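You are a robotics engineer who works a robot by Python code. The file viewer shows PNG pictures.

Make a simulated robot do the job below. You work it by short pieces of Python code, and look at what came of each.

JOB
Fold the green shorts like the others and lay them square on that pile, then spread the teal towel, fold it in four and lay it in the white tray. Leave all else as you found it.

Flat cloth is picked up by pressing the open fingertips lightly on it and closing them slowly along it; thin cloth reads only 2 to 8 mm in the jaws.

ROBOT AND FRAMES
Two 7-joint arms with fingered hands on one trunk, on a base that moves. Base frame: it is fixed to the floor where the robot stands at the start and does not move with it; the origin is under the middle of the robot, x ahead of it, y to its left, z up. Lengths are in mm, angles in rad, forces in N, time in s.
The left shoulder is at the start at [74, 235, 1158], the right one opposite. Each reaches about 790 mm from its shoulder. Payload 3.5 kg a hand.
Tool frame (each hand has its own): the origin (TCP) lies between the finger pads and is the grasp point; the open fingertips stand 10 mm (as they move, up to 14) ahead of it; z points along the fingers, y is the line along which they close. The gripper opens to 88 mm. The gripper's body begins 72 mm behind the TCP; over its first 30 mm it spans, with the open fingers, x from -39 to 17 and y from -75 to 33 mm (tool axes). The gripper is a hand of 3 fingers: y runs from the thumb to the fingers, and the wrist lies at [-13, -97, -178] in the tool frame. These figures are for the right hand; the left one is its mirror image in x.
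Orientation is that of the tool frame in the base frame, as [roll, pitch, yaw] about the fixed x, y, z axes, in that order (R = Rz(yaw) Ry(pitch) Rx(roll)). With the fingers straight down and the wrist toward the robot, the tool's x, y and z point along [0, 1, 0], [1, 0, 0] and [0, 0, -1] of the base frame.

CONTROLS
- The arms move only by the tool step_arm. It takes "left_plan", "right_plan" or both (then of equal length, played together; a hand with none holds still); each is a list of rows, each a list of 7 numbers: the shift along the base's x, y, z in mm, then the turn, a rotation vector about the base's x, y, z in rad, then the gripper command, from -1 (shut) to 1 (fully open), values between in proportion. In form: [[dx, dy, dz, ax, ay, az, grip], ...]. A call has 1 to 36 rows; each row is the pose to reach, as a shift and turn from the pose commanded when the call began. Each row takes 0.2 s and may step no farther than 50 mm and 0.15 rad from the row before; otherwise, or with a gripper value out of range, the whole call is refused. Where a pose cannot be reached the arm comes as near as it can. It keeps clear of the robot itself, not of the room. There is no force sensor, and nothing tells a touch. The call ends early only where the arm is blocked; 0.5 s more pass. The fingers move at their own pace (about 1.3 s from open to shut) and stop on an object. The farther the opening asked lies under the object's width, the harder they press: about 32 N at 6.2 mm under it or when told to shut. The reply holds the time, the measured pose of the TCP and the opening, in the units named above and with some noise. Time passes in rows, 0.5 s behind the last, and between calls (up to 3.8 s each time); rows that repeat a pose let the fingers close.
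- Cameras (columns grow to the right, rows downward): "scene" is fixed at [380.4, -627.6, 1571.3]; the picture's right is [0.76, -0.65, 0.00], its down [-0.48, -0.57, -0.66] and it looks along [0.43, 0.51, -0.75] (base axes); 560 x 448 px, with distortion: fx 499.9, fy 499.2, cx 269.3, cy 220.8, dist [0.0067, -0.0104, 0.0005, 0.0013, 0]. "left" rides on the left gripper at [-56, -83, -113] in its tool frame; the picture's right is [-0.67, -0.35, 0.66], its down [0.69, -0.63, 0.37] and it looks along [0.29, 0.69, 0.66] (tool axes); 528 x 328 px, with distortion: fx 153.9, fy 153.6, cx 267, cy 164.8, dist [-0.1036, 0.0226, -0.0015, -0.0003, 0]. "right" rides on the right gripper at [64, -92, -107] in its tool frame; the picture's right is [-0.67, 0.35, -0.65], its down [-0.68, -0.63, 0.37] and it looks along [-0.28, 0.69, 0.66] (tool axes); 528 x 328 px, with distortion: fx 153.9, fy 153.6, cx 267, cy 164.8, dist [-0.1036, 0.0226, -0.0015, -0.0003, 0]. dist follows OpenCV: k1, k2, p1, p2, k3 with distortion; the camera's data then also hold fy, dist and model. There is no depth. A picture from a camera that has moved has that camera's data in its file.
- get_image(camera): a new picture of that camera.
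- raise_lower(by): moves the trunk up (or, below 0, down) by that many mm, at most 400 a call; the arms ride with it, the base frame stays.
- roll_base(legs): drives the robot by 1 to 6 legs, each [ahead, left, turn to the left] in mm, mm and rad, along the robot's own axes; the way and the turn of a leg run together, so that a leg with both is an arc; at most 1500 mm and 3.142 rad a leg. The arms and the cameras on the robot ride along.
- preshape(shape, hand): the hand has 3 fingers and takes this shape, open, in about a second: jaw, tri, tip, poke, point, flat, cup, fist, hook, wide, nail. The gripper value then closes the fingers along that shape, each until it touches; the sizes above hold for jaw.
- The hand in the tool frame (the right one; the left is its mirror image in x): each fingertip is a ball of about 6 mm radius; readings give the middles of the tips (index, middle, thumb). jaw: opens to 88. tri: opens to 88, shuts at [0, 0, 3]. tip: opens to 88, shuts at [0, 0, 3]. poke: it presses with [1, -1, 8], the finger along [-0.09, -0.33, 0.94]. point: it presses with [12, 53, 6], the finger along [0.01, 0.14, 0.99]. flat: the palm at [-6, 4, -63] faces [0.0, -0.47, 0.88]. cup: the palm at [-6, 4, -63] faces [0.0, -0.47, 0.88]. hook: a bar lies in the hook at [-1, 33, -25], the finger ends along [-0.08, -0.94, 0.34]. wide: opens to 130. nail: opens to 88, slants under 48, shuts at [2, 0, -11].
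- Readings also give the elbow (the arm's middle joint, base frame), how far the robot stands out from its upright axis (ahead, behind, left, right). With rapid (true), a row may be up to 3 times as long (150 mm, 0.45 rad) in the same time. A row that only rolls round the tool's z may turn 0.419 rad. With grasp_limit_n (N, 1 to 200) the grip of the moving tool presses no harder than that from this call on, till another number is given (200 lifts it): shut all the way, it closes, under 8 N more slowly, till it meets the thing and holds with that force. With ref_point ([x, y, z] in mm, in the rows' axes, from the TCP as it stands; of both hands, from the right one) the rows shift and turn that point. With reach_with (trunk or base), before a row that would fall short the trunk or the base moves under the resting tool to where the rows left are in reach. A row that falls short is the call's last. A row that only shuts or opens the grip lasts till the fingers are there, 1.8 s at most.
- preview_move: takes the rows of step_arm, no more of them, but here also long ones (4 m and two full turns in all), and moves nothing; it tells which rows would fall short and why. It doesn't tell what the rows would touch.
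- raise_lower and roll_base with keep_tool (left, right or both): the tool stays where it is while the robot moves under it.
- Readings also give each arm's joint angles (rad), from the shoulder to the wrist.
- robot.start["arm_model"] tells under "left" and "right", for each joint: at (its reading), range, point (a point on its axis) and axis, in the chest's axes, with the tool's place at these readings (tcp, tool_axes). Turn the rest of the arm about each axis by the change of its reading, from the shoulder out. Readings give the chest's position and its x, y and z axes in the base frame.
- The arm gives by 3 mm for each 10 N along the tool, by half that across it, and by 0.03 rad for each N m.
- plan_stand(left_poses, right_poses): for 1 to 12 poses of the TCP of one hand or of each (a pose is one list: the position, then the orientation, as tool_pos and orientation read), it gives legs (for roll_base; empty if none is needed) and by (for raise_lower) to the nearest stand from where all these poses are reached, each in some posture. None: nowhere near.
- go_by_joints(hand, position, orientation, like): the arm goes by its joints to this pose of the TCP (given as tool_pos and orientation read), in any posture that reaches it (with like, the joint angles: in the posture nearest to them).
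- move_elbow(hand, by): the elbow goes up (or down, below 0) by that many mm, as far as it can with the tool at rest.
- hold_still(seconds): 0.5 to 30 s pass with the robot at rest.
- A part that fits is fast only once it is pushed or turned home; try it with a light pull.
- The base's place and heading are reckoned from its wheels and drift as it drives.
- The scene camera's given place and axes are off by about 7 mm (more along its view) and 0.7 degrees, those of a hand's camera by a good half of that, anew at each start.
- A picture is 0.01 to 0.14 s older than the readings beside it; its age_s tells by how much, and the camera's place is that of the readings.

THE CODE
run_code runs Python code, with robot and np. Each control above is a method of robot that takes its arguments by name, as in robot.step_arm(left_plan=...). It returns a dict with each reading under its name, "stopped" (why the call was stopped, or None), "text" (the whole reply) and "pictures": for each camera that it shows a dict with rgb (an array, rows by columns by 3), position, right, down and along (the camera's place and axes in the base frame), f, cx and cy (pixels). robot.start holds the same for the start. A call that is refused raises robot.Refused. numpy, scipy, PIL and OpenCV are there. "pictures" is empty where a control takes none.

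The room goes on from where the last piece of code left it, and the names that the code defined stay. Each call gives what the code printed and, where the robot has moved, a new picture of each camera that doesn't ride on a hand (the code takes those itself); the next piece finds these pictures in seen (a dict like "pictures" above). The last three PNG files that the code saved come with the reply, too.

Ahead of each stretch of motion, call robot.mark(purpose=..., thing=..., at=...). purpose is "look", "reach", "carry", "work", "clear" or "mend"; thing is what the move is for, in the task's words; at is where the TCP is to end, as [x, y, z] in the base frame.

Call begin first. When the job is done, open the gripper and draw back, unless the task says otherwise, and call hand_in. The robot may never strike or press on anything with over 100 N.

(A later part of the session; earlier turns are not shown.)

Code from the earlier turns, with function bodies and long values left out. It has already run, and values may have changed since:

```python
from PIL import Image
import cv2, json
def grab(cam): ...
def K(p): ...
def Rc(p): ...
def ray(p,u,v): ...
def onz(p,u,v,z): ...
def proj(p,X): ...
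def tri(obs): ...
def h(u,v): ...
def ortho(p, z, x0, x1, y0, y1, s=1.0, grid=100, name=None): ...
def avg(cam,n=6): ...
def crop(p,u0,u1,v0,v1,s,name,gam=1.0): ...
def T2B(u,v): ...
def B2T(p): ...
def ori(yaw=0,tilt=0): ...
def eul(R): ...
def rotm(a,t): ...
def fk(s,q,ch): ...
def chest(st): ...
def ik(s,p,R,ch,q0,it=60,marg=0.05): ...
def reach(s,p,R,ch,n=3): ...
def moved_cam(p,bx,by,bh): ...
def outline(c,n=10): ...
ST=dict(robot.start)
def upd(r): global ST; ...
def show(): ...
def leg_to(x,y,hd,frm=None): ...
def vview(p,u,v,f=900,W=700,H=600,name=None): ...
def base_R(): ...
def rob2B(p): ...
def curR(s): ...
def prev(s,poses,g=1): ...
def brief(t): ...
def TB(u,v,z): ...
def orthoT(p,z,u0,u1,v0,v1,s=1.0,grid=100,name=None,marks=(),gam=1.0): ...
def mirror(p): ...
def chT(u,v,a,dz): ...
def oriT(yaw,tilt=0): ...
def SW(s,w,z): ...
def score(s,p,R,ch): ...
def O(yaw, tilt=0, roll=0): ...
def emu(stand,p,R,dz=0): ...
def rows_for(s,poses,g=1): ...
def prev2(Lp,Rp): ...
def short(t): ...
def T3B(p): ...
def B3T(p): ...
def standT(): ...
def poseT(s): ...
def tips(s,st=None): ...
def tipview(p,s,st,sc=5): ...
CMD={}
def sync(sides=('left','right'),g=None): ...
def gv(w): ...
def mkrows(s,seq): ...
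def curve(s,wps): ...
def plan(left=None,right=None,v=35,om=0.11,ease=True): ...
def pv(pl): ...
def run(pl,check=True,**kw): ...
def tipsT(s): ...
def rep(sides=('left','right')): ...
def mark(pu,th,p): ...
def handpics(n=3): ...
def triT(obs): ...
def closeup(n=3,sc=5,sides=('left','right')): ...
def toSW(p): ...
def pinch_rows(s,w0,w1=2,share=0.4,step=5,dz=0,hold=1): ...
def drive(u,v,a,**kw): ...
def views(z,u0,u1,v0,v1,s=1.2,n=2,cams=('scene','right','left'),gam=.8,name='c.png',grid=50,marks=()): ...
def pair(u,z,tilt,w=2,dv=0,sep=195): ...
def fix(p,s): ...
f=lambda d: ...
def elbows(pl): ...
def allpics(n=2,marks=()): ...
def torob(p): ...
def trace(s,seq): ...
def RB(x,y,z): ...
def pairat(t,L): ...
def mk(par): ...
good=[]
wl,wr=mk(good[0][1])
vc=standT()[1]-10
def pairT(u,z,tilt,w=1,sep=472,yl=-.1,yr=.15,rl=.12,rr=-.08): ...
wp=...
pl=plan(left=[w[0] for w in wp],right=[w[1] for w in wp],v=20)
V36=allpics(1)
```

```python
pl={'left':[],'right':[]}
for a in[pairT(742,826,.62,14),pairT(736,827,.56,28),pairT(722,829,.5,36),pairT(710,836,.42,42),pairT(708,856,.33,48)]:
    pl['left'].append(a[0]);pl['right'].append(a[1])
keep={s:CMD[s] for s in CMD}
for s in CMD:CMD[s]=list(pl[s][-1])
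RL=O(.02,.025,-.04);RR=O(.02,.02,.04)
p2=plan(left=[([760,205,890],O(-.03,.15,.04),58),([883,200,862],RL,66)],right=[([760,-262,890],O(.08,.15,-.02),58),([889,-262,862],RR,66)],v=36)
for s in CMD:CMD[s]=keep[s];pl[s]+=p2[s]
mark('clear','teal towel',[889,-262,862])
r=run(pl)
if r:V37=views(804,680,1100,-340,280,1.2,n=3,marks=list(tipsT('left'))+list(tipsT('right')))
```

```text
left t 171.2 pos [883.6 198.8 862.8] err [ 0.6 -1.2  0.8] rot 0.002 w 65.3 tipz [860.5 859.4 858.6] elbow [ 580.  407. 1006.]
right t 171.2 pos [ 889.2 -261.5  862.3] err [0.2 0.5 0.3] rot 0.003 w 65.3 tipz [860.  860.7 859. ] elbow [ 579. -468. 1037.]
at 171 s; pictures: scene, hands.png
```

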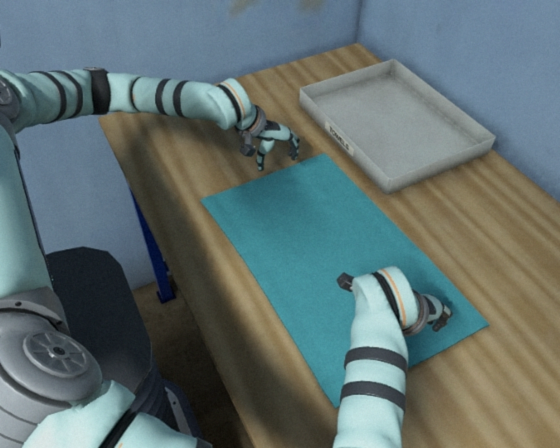

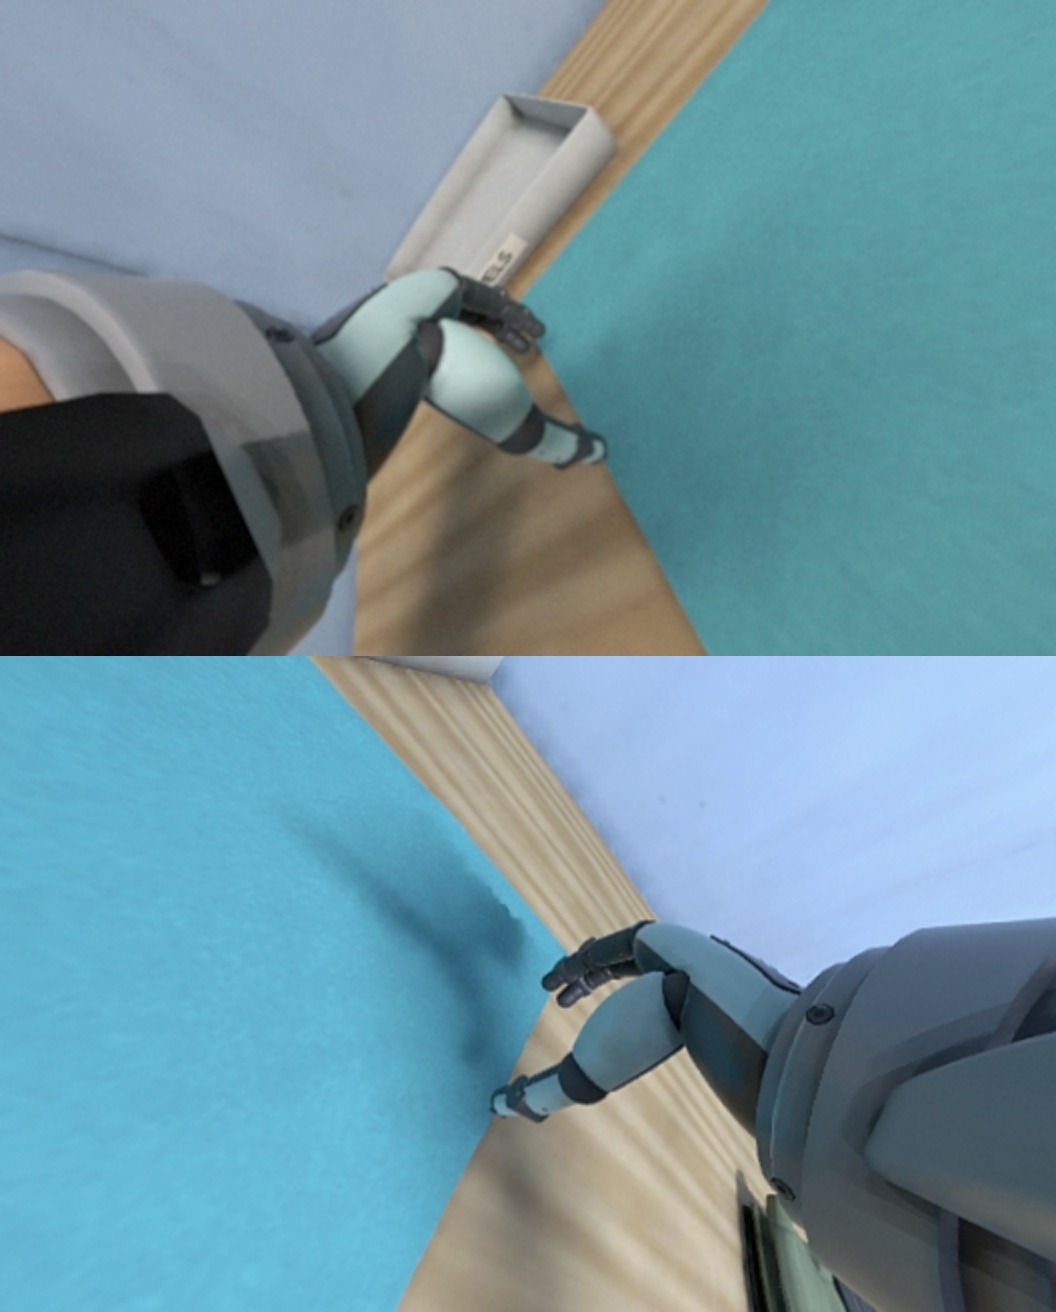

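```python
Sq=V37['scene'];im=cv2.resize(Sq['rgb'],None,fx=4,fy=4,interpolation=cv2.INTER_CUBIC)
for s in('left','right'):
    for u,v in proj(Sq,tips(s)):cv2.circle(im,(int(4*u+2),int(4*v+2)),3,(255,0,0),-1)
Image.fromarray(np.hstack([im[480:780,950:1350],im[1130:1430,1550:1950]])).resize((1600,600)).save('d.png')
Image.fromarray(np.hstack([orthoT(V37[c],804,680,1100,-340,280,1.0,50,marks=list(tipsT('left'))+list(tipsT('right'))) for c in('scene','left','right')])).save('e.png')
def tealmask(p):
    h_=cv2.cvtColor(p,cv2.COLOR_RGB2HSV);return ((h_[...,0]>82)&(h_[...,0]<102)&(h_[...,1]>110)).astype(np.uint8)
im=orthoT(Sq,804,680,1100,-340,280,2,0);m=tealmask(im)
for v in[215,150,50,-50,-130,-270]:
    c=np.nonzero(m[:,int((280-v)*2)])[0];print('v',v,1100-c.min()/2,1100-c.max()/2)
for u in[760,883,1020]:
    c=np.nonzero(m[int((1100-u)*2)])[0];print('u',u,280-c.min()/2,280-c.max()/2)
```

```text
v 215 1026.5 716.0
v 150 1029.0 721.0
v 50 1034.0 728.0
v -50 1039.0 731.5
v -130 1043.0 731.5
v -270 1044.5 732.0
u 760 217.5 -266.0
u 883 221.5 -288.0
u 1020 226.0 -286.0
at 171 s; pictures: d.png, e.png
```

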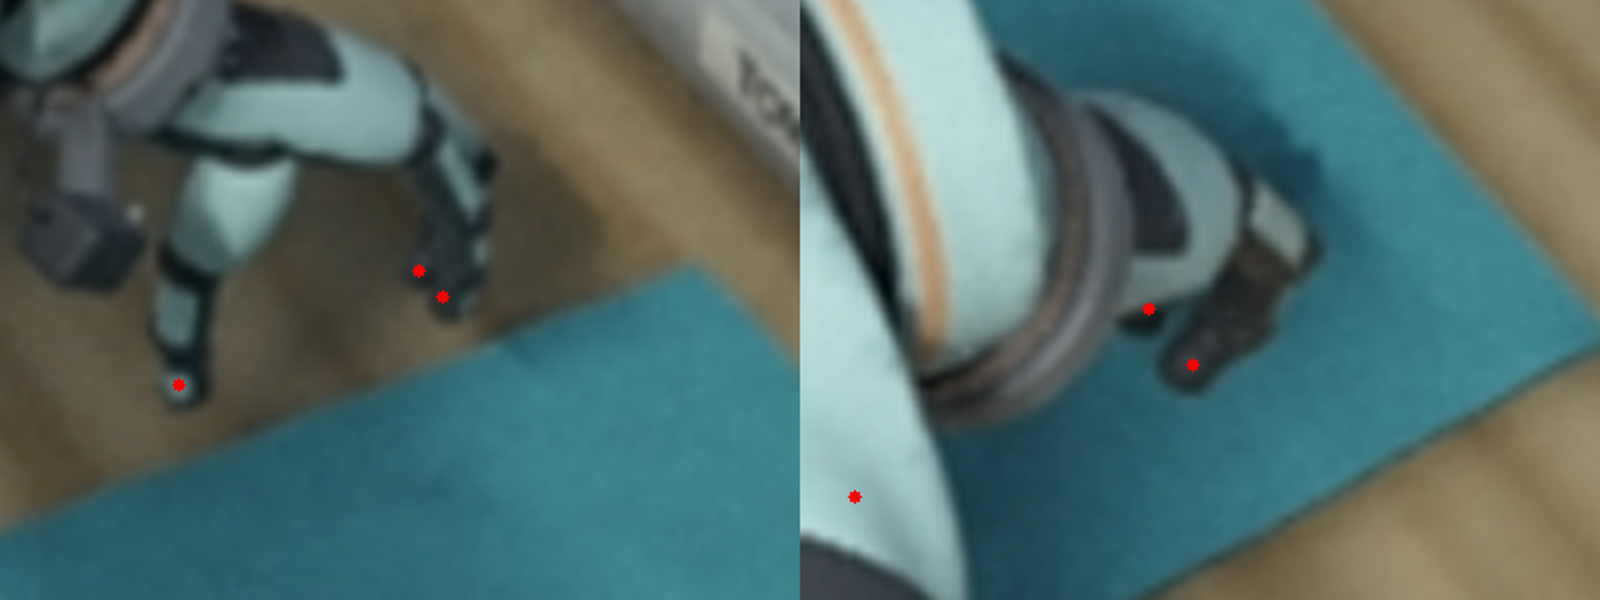

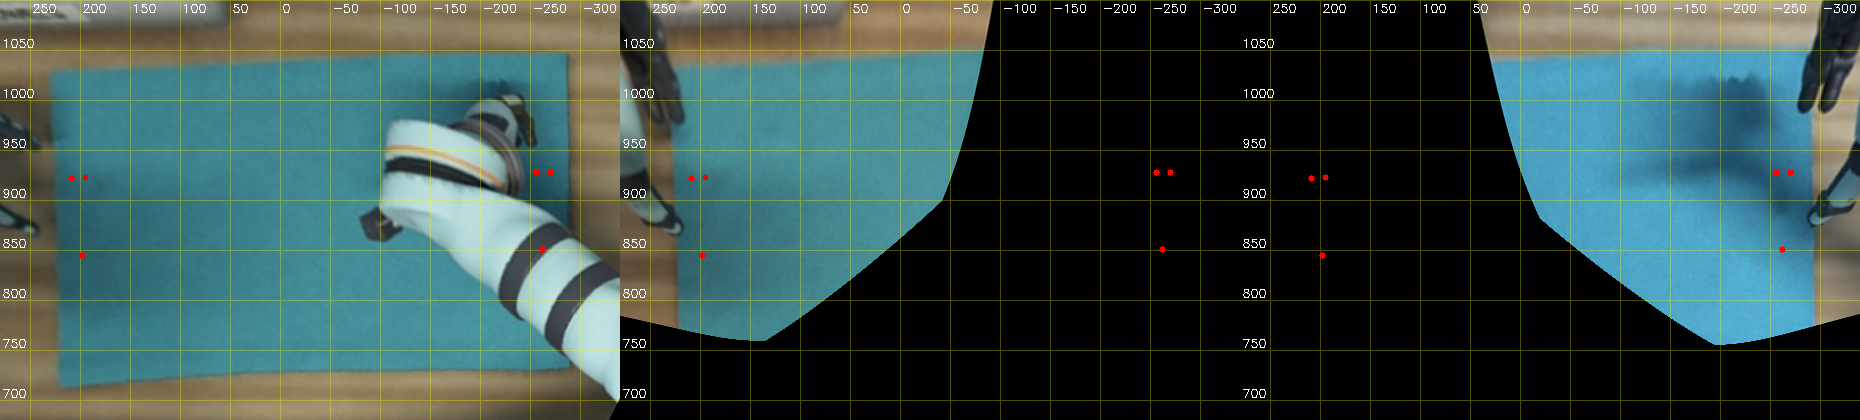

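```python
RL=O(.04,.018,-.04);RR=O(.02,.015,.04)
PL=np.array([872,196,0.]);PR=np.array([888.5,-263,0.])
pl=plan(left=[(PL+[0,0,828],RL,66)],right=[(PR+[0,0,828],RR,66)],v=20)
for z in(819,813.5,810.5):
    pl['left'].append((PL+[0,0,z],RL,66));pl['right'].append((PR+[0,0,z],RR,66))
mark('reach','teal towel',PR+[0,0,811])
r=run(pl)
print(ST['left_fingertips'],ST['right_fingertips'])
closeup(1);
```

```text
left t 172.9 pos [872.3 195.3 812.3] err [ 0.3 -0.7  1.8] rot 0.005 w 66.2 tipz [810.3 810.  808.2] elbow [567. 401. 982.]
right t 172.9 pos [ 888.8 -263.3  812.5] err [ 0.3 -0.3  2. ] rot 0.003 w 65.4 tipz [810.2 810.5 808.4] elbow [ 572. -460. 1012.]
[[-5.8, 39.1, 2.6], [9.1, 38.7, 3.4], [-0.6, -40.3, 3.3]] [[4.7, 38.7, 2.8], [-9.4, 39.2, 3.1], [-1.4, -38.8, 3.5]]
at 173 s; pictures: scene, close.png
```

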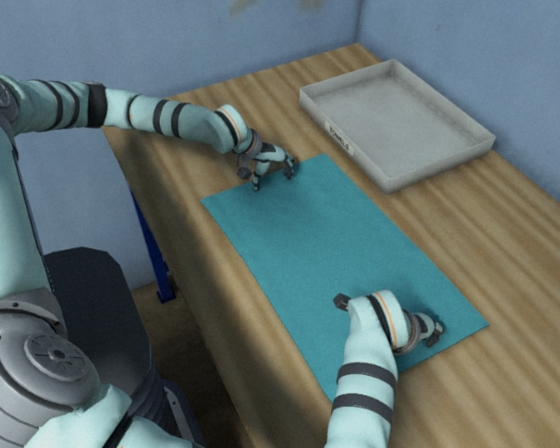

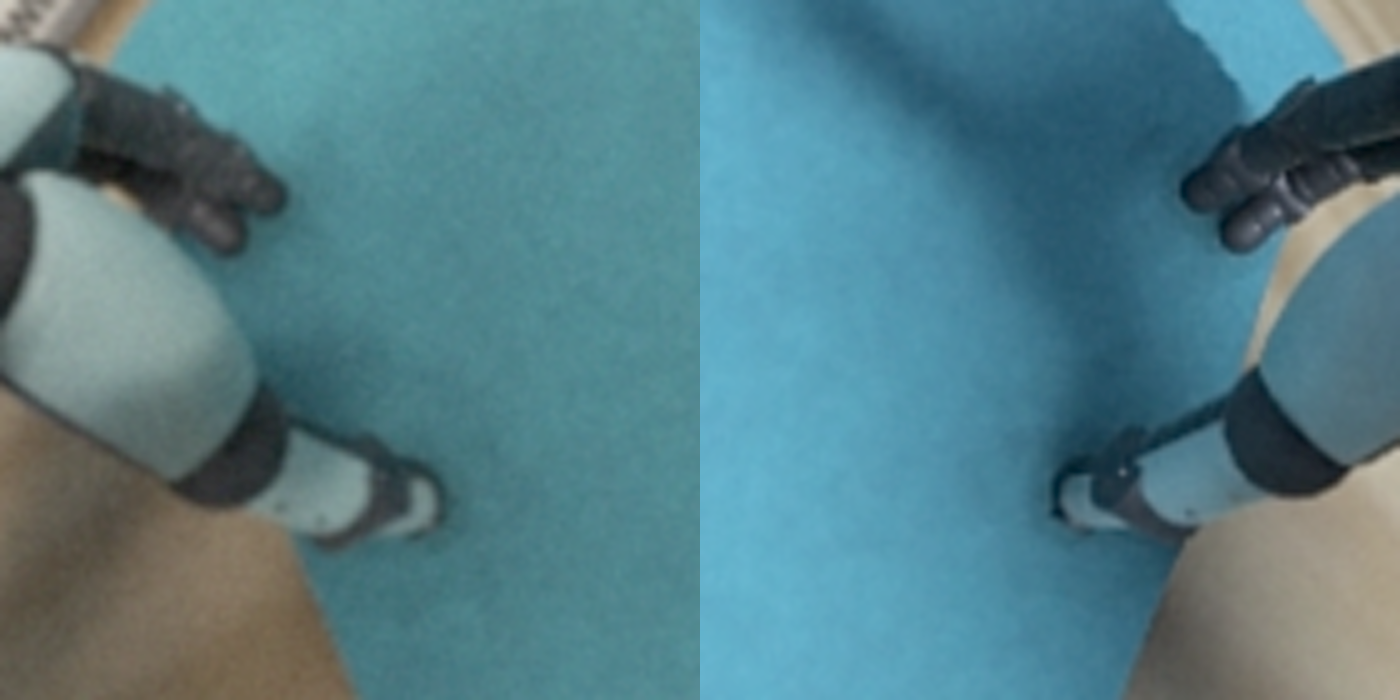

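```python
RL=O(.04,0,-.04);RR=O(.02,0,.04)
CMDk={s:list(CMD[s]) for s in CMD}
pl={}
for s,R_,P_ in(('left',RL,PL),('right',RR,PR)):
    ws=[66]+list(np.linspace(60,1.5,11))+[1.5]
    pl[s]=[(P_+[0,0,809.5],O(.04 if s=='left' else .02,0.018*(1-w/66),-.04 if s=='left' else .04),w) for w in ws]
r=run(pl,check=False,grasp_limit_n=12)
print(ST['left_fingertips'],ST['right_fingertips'])
closeup(1);
```

```text
left t 176.0 pos [872.9 194.9 811.6] err [ 0.9 -1.1  2.1] rot 0.006 w 12.3 tipz [809.1 809.5 810.8] elbow [567. 401. 981.]
right t 176.0 pos [ 889.1 -262.9  811.5] err [0.6 0.1 2. ] rot 0.004 w 13.1 tipz [809.5 810.3 811.6] elbow [ 572. -460. 1012.]
[[-4.6, 10.0, 2.5], [9.6, 11.1, 2.7], [-1.2, -8.0, 0.6]] [[5.1, 9.4, 1.9], [-9.9, 10.8, 1.8], [1.3, -6.1, -0.3]]
at 176 s; pictures: scene, close.png
```

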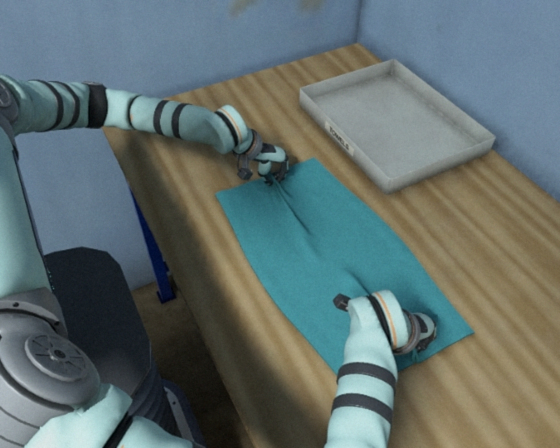

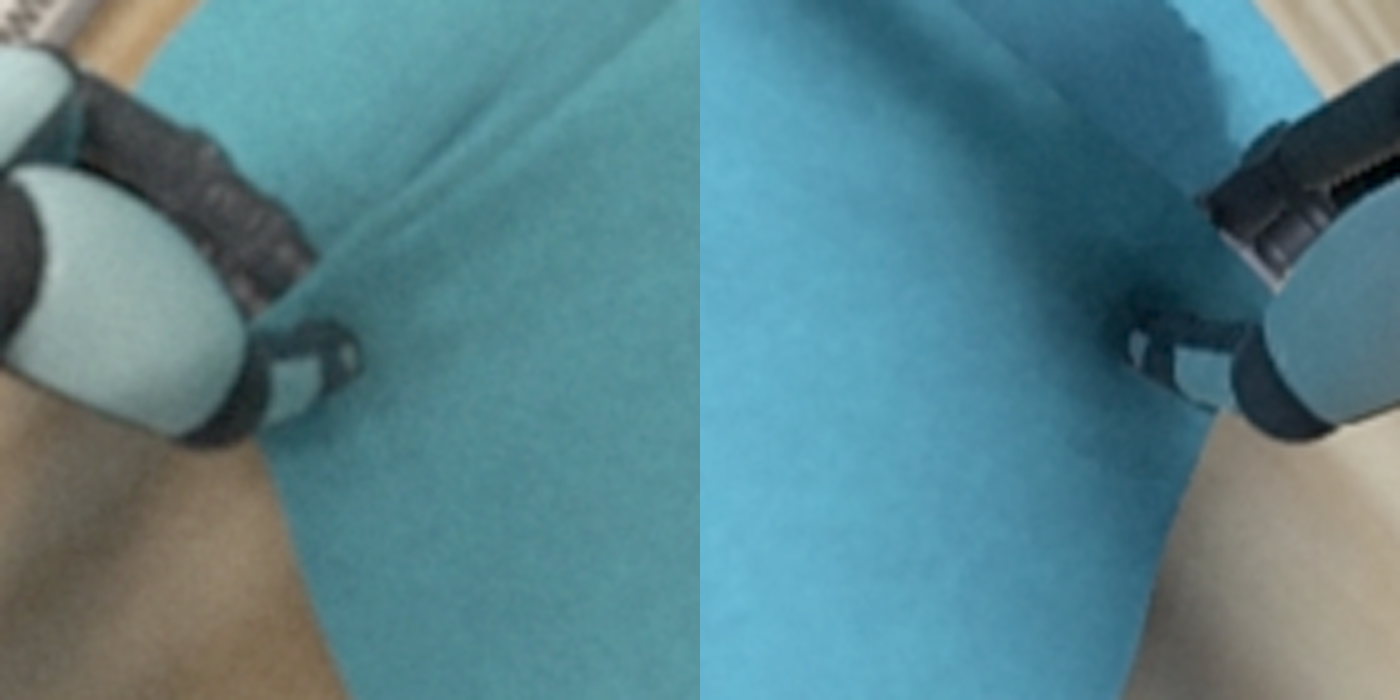

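```python
mark('work','teal towel',[925,-265,990])
pl=plan(left=[(PL+[0,1,835],O(.04,.02,-.04),1.5),(PL+[10,3,920],O(.03,.1,-.04),1.5),([920,199,990],O(0,.2,-.04),1.5)],right=[(PR+[0,-1,835],O(.02,.02,.04),1.5),(PR+[5,-2,920],O(.01,.1,.04),1.5),([922,-265,990],O(0,.2,.04),1.5)],v=22)
r=run(pl);print(ST['left_fingertips'],ST['right_fingertips'])
V38=allpics(1)
```

```text
left t 178.5 pos [921.  197.6 989.8] err [ 1.  -1.4 -0.2] rot 0.001 w 9.9 tipz [989.2 989.8 987.3] elbow [ 608.  408. 1054.]
right t 178.5 pos [ 922.3 -264.8  989.7] err [ 0.3  0.2 -0.3] rot 0.003 w 4.0 tipz [987.5 987.3 986.2] elbow [ 595. -473. 1082.]
[[-4.6, 10.0, 2.5], [9.0, 10.8, 2.6], [-0.8, -7.1, 1.1]] [[6.4, 8.3, 3.7], [-9.5, 9.0, 4.6], [2.2, -7.6, 2.0]]
at 180 s; pictures: scene, scene2.png, hands.png
```

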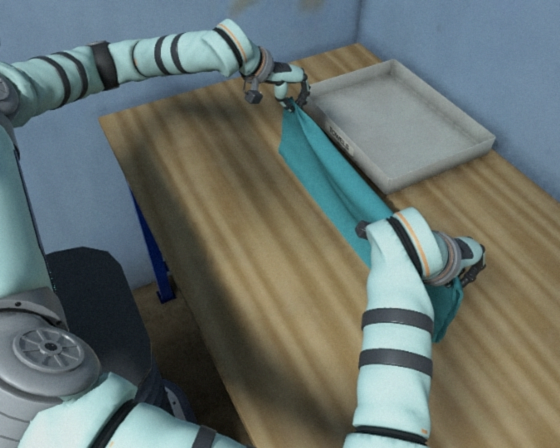

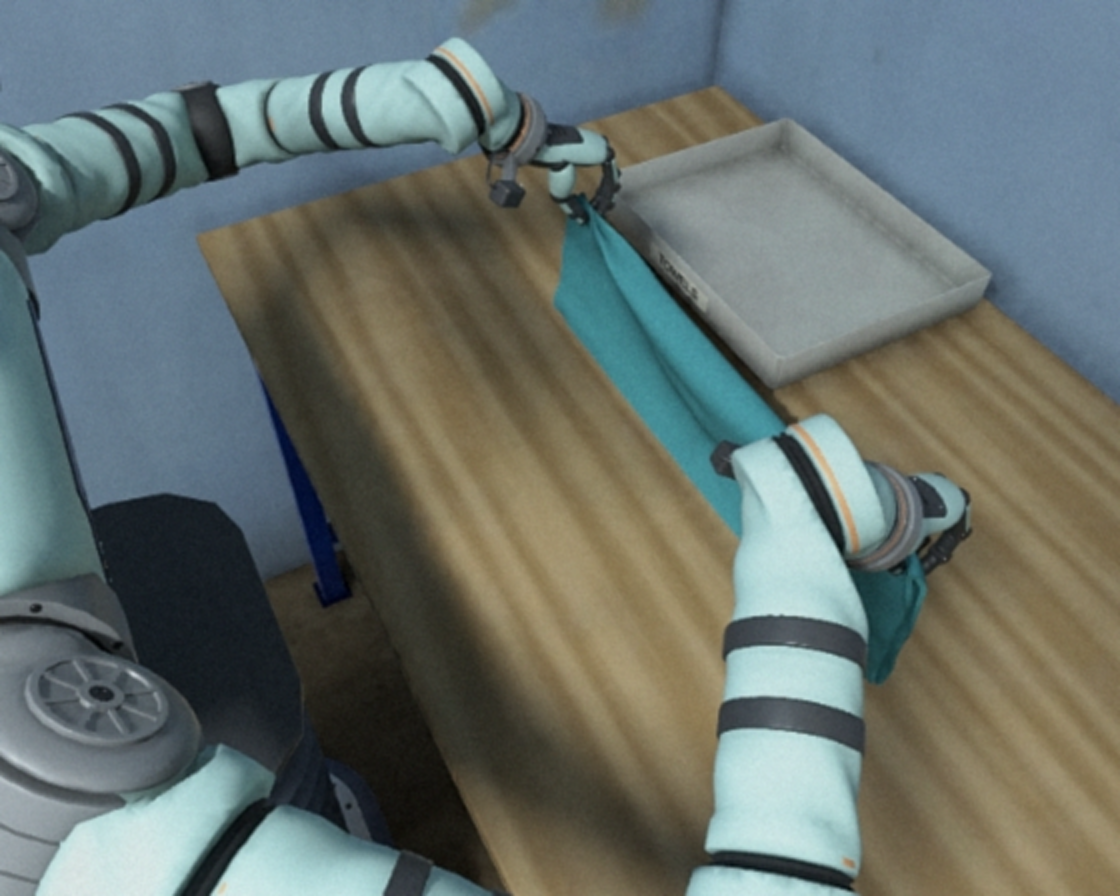

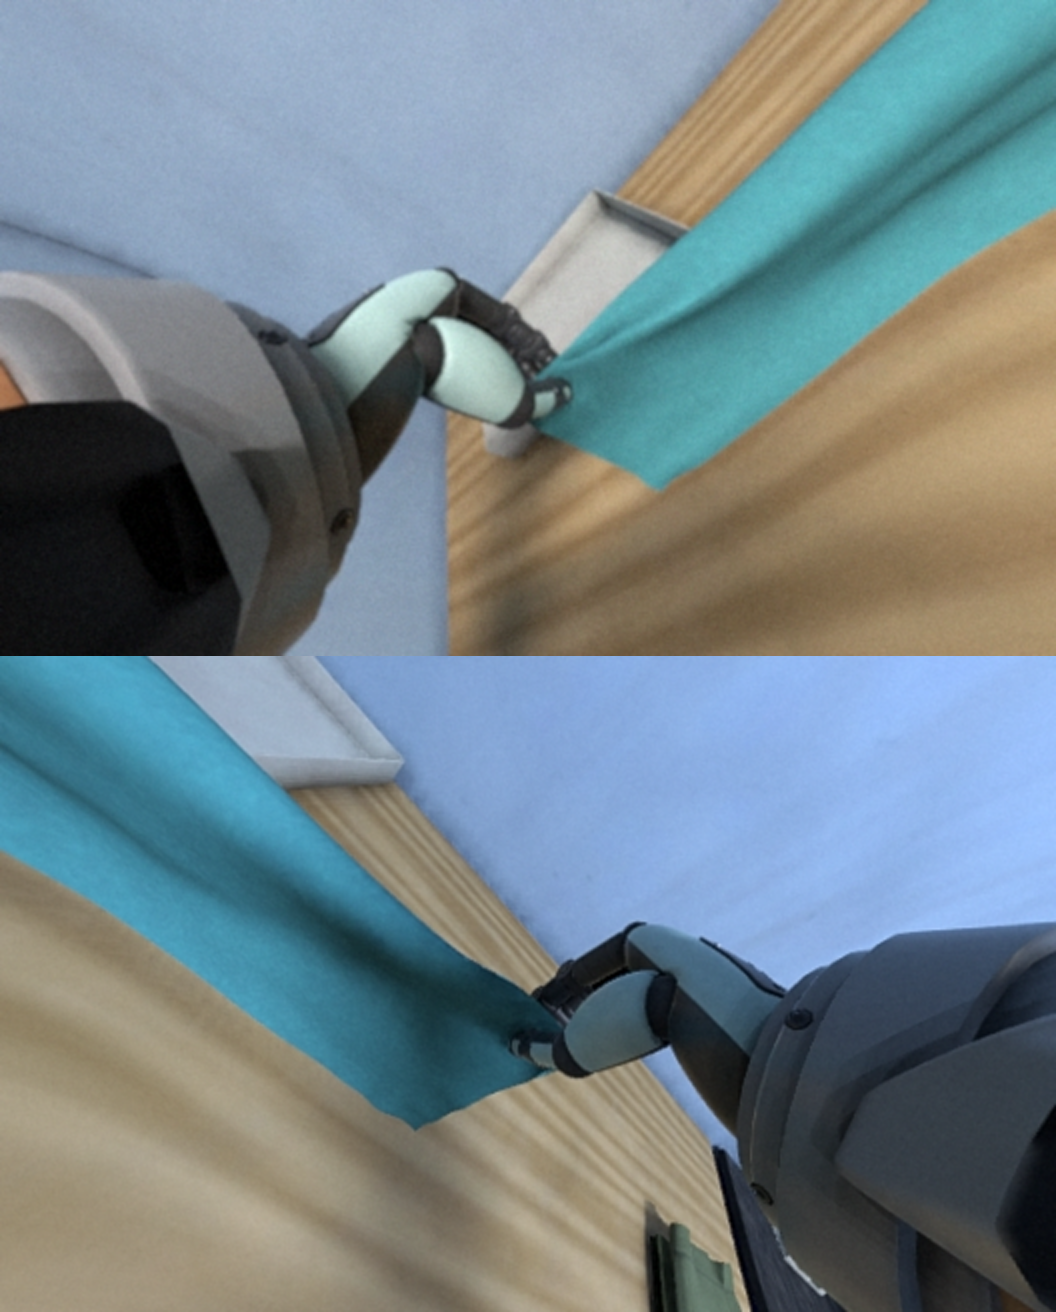

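```python
import inspect
print(CMD, standT())
allpics(3)
```

```text
{'left': [array([920., 199., 990.]), Rotation.from_matrix(array([[-0.00794465,  0.98006658,  0.19851042],
                            [ 0.99920011, -0.        ,  0.03998933],
                            [ 0.03919221,  0.19866933, -0.97928263]])), 1.5], 'right': [array([ 922., -265.,  990.]), Rotation.from_matrix(array([[ 0.00794465,  0.98006658,  0.19851042],
                            [ 0.99920011,  0.        , -0.03998933],
                            [-0.03919221,  0.19866933, -0.97928263]])), 1.5]} [324.646 -16.215   0.003]
at 180 s; pictures: scene2.png, hands.png
```

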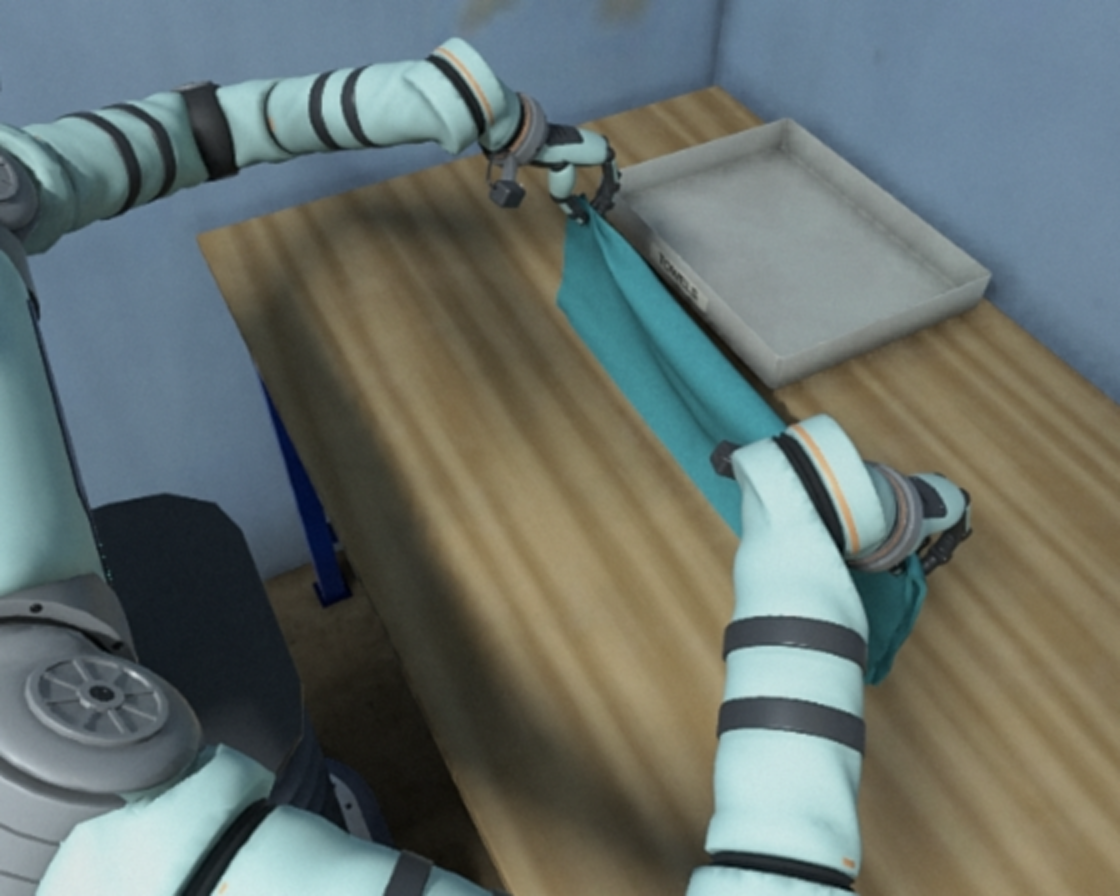

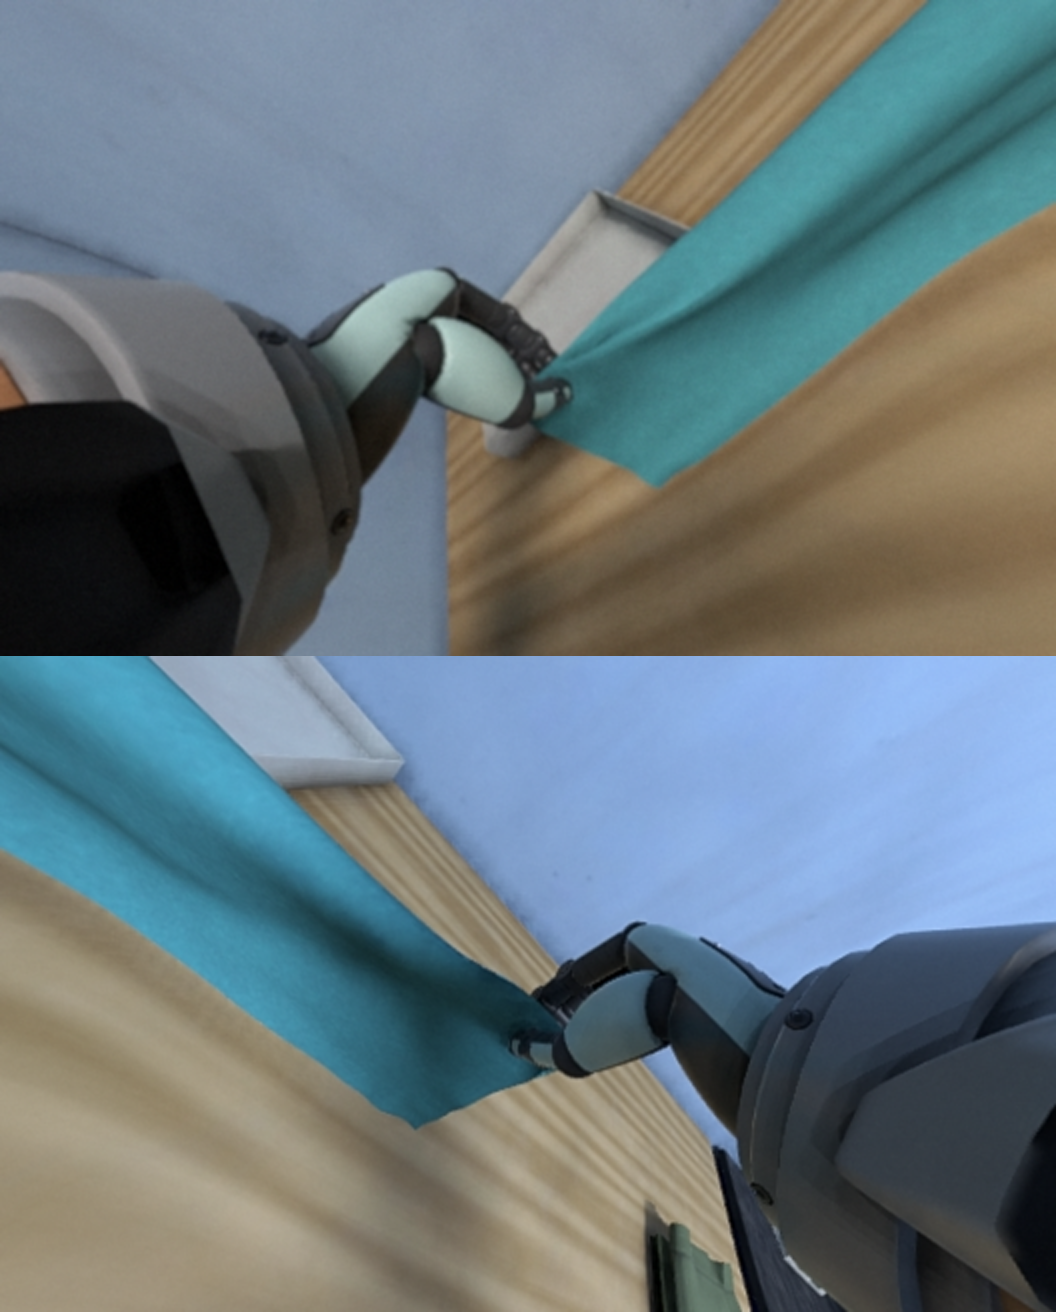

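```python
def pr2(u,z,tilt,w=1.5,k=0,sep=464,vc=-33):
    # k blends to the release posture
    yl=-.04+k*(-.02);yr=.04+k*(.04);rl=k*.08;rr=-k*.06
    return (np.array([u,vc+sep/2,z]),O(yl,tilt,rl),w),(np.array([u+2,vc-sep/2,z]),O(yr,tilt,rr),w)
seq=[pr2(915,955,.25,k=.1),pr2(890,920,.32,k=.3),pr2(845,875,.45,k=.6),pr2(795,842,.56,k=.9),pr2(757,829,.62,k=1)]
pl=plan(left=[a for a,b in seq],right=[b for a,b in seq],v=22)
print(len(pl['left']),pv(pl))
print(elbows(pl))
```

```text
13 every row is in reach
{'left': {'low': array([380., 444., 937., 917.,   0.]), 'last': array([380., 444., 937., 917.,   0.]), 'vmax': np.float64(446.0), 'q': array([ 0.03,  0.88, -0.58,  2.26, -0.26, -0.92,  1.55])}, 'right': {'low': array([ 378., -502.,  962.,  917.,    0.]), 'last': array([ 378., -502.,  962.,  917.,    0.]), 'vmax': np.float64(-474.0), 'q': array([ 0.  ,  0.98, -0.54,  2.25, -0.28, -0.85,  1.62])}}
at 180 s; pictures: scene
```

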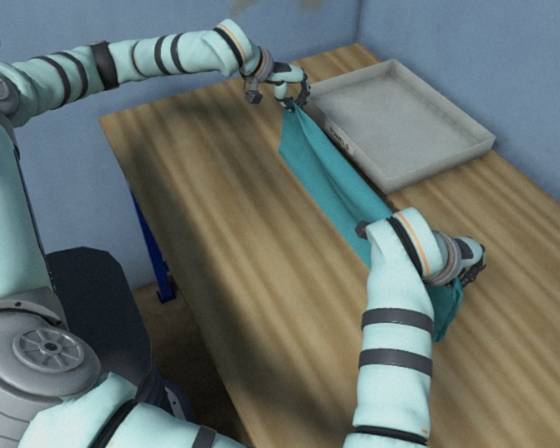

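```python
mark('work','teal towel',seq[-1][1][0])
r=run(pl)
ps=views(803,650,1050,-350,300,s=1.2,n=3,cams=('scene','right','left'),name='lay1.png')
allpics(2);
```

```text
left t 183.4 pos [757.3 198.3 829.6] err [ 0.3 -0.7  0.6] rot 0.005 w 9.8 tipz [833.9 832.7 825.5] elbow [377. 440. 935.]
right t 183.4 pos [ 758.7 -265.   829.3] err [-0.3 -0.   0.3] rot 0.004 w 3.8 tipz [831.5 830.3 824.2] elbow [ 378. -503.  963.]
at 183 s; pictures: scene, scene2.png, hands.png
```

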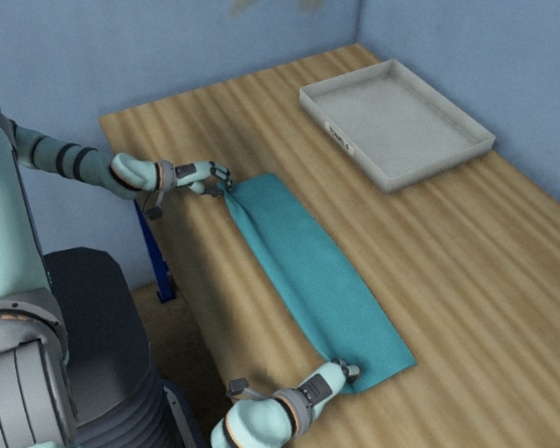

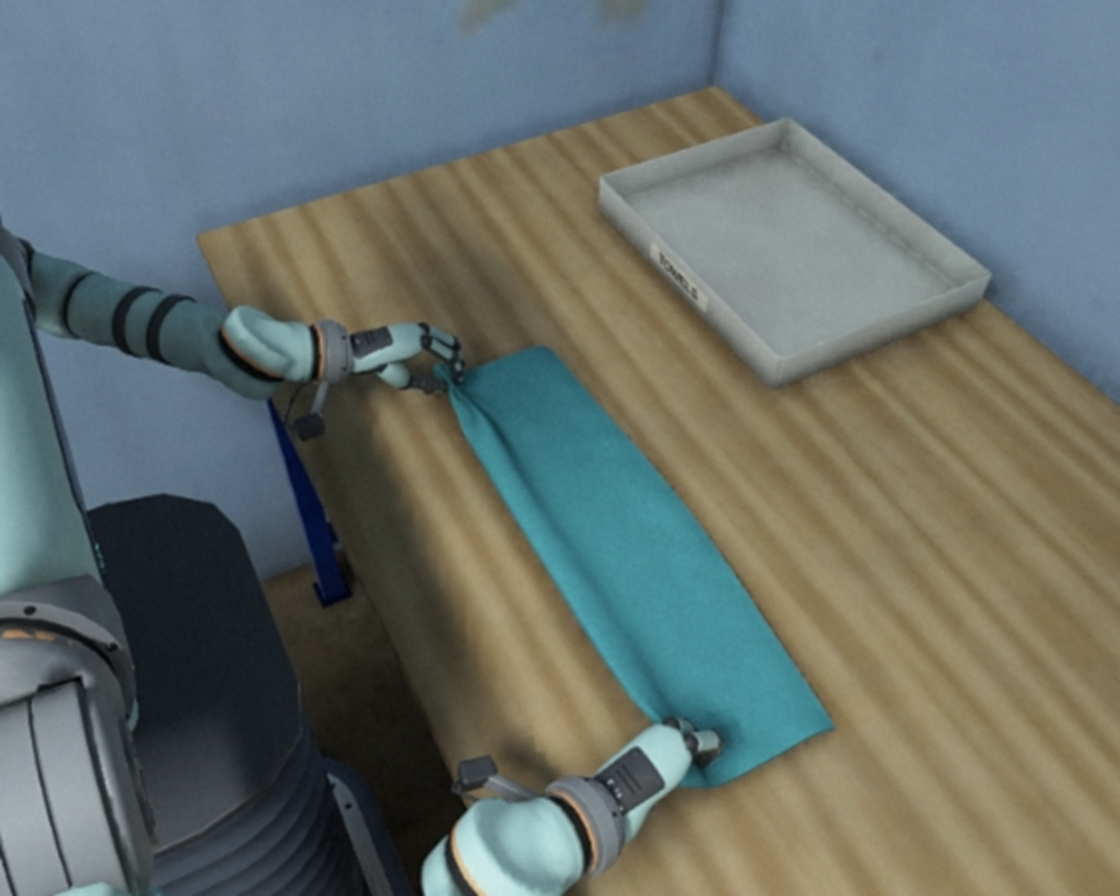

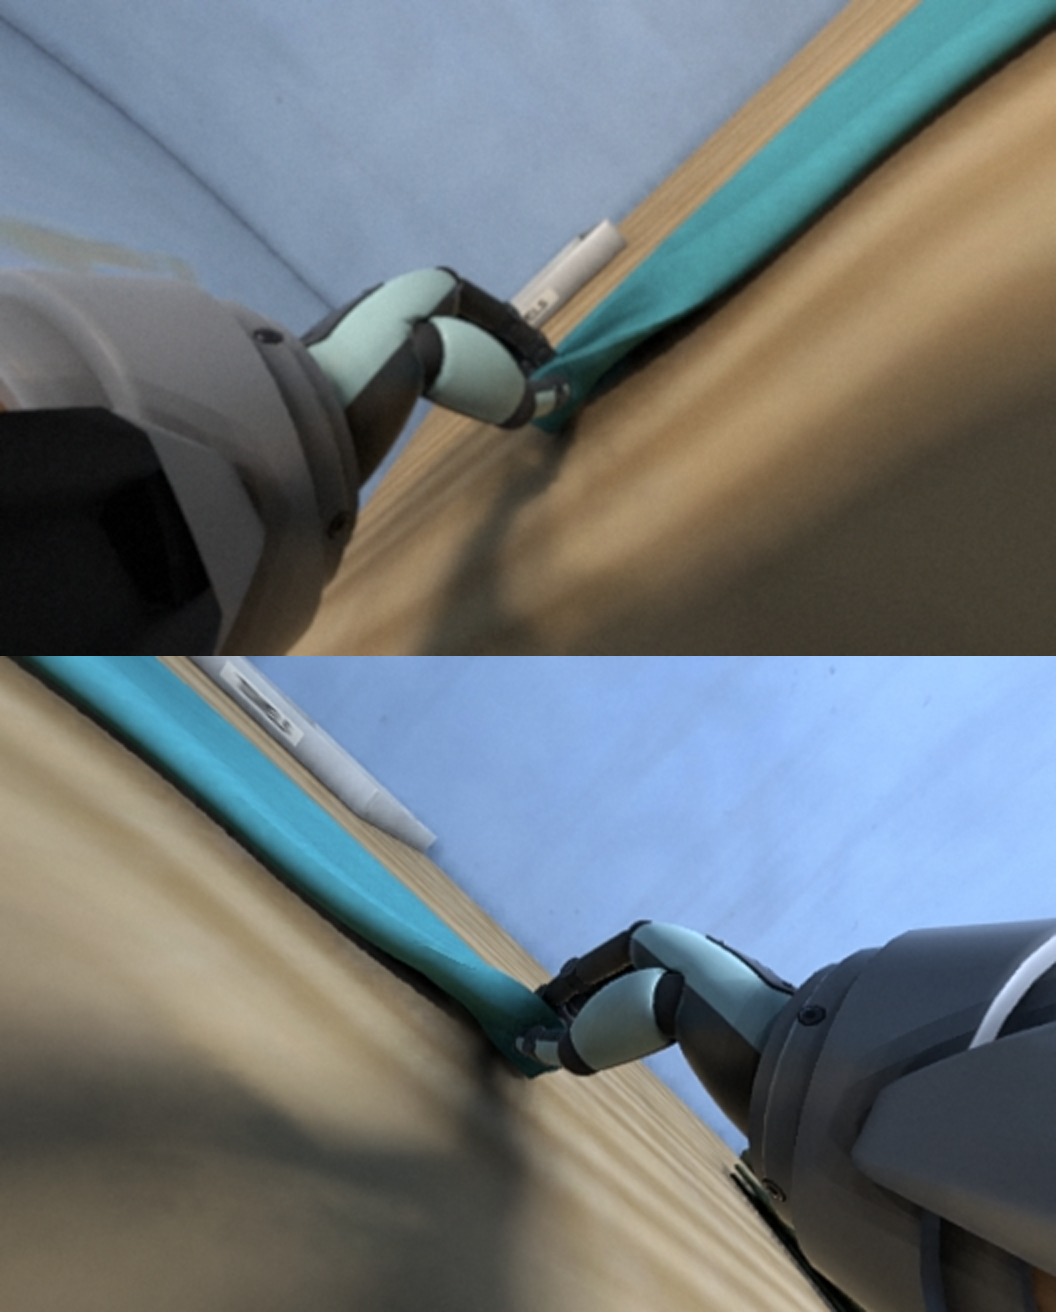

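```python
u=757
seq=[pr2(u-2,829,.62,14,k=1),pr2(u-8,828,.6,28,k=1),pr2(u-22,828,.5,36,k=1),pr2(u-34,838,.42,40,k=1)]
pl=plan(left=[a for a,b in seq],right=[b for a,b in seq],v=12,ease=False)
old={s:list(CMD[s]) for s in CMD}
for s in CMD:CMD[s]=list(pl[s][-1])
Lw=[(np.array([722,205,880.]),O(-.06,.35,.05),50),(np.array([728,225,945.]),O(-.1,.25,0),60)]
Rw=[(np.array([722,-265,880.]),O(.15,.3,-.03),55),(np.array([735,-255,945.]),O(.4,.15,0),76)]
p2=plan(left=Lw,right=Rw,v=35)
for s in CMD:CMD[s]=old[s]
pl={s:pl[s]+p2[s] for s in pl}
print(len(pl['left']),pv(pl))
mark('clear','teal towel',Rw[-1][0])
r=run(pl)
ps=allpics(3)
orthoT(ps['scene'],804,650,1050,-350,300,1.6,50,name='strip1.png');
```

```text
10 left hand would fall short: row 7, 8, 9, 10 (row 7: joint 4 at its end (1 is at the shoulder); short by 8.0 mm and 0.017 rad; another posture of the arm reaches the last pose; with reach_with the robot looks for a place from which the rows are in reach)
PREVIEW left hand would fall short: row 7, 8, 9, 10 (row 7: joint 4 at its end (1 is at the shoulder); short by 8.0 mm and 0.017 rad; another posture of the arm reaches the last pose; with reach_with the robot looks for a place from which the rows are in reach)
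at 183 s; pictures: scene, scene2.png, hands.png, strip1.png
```

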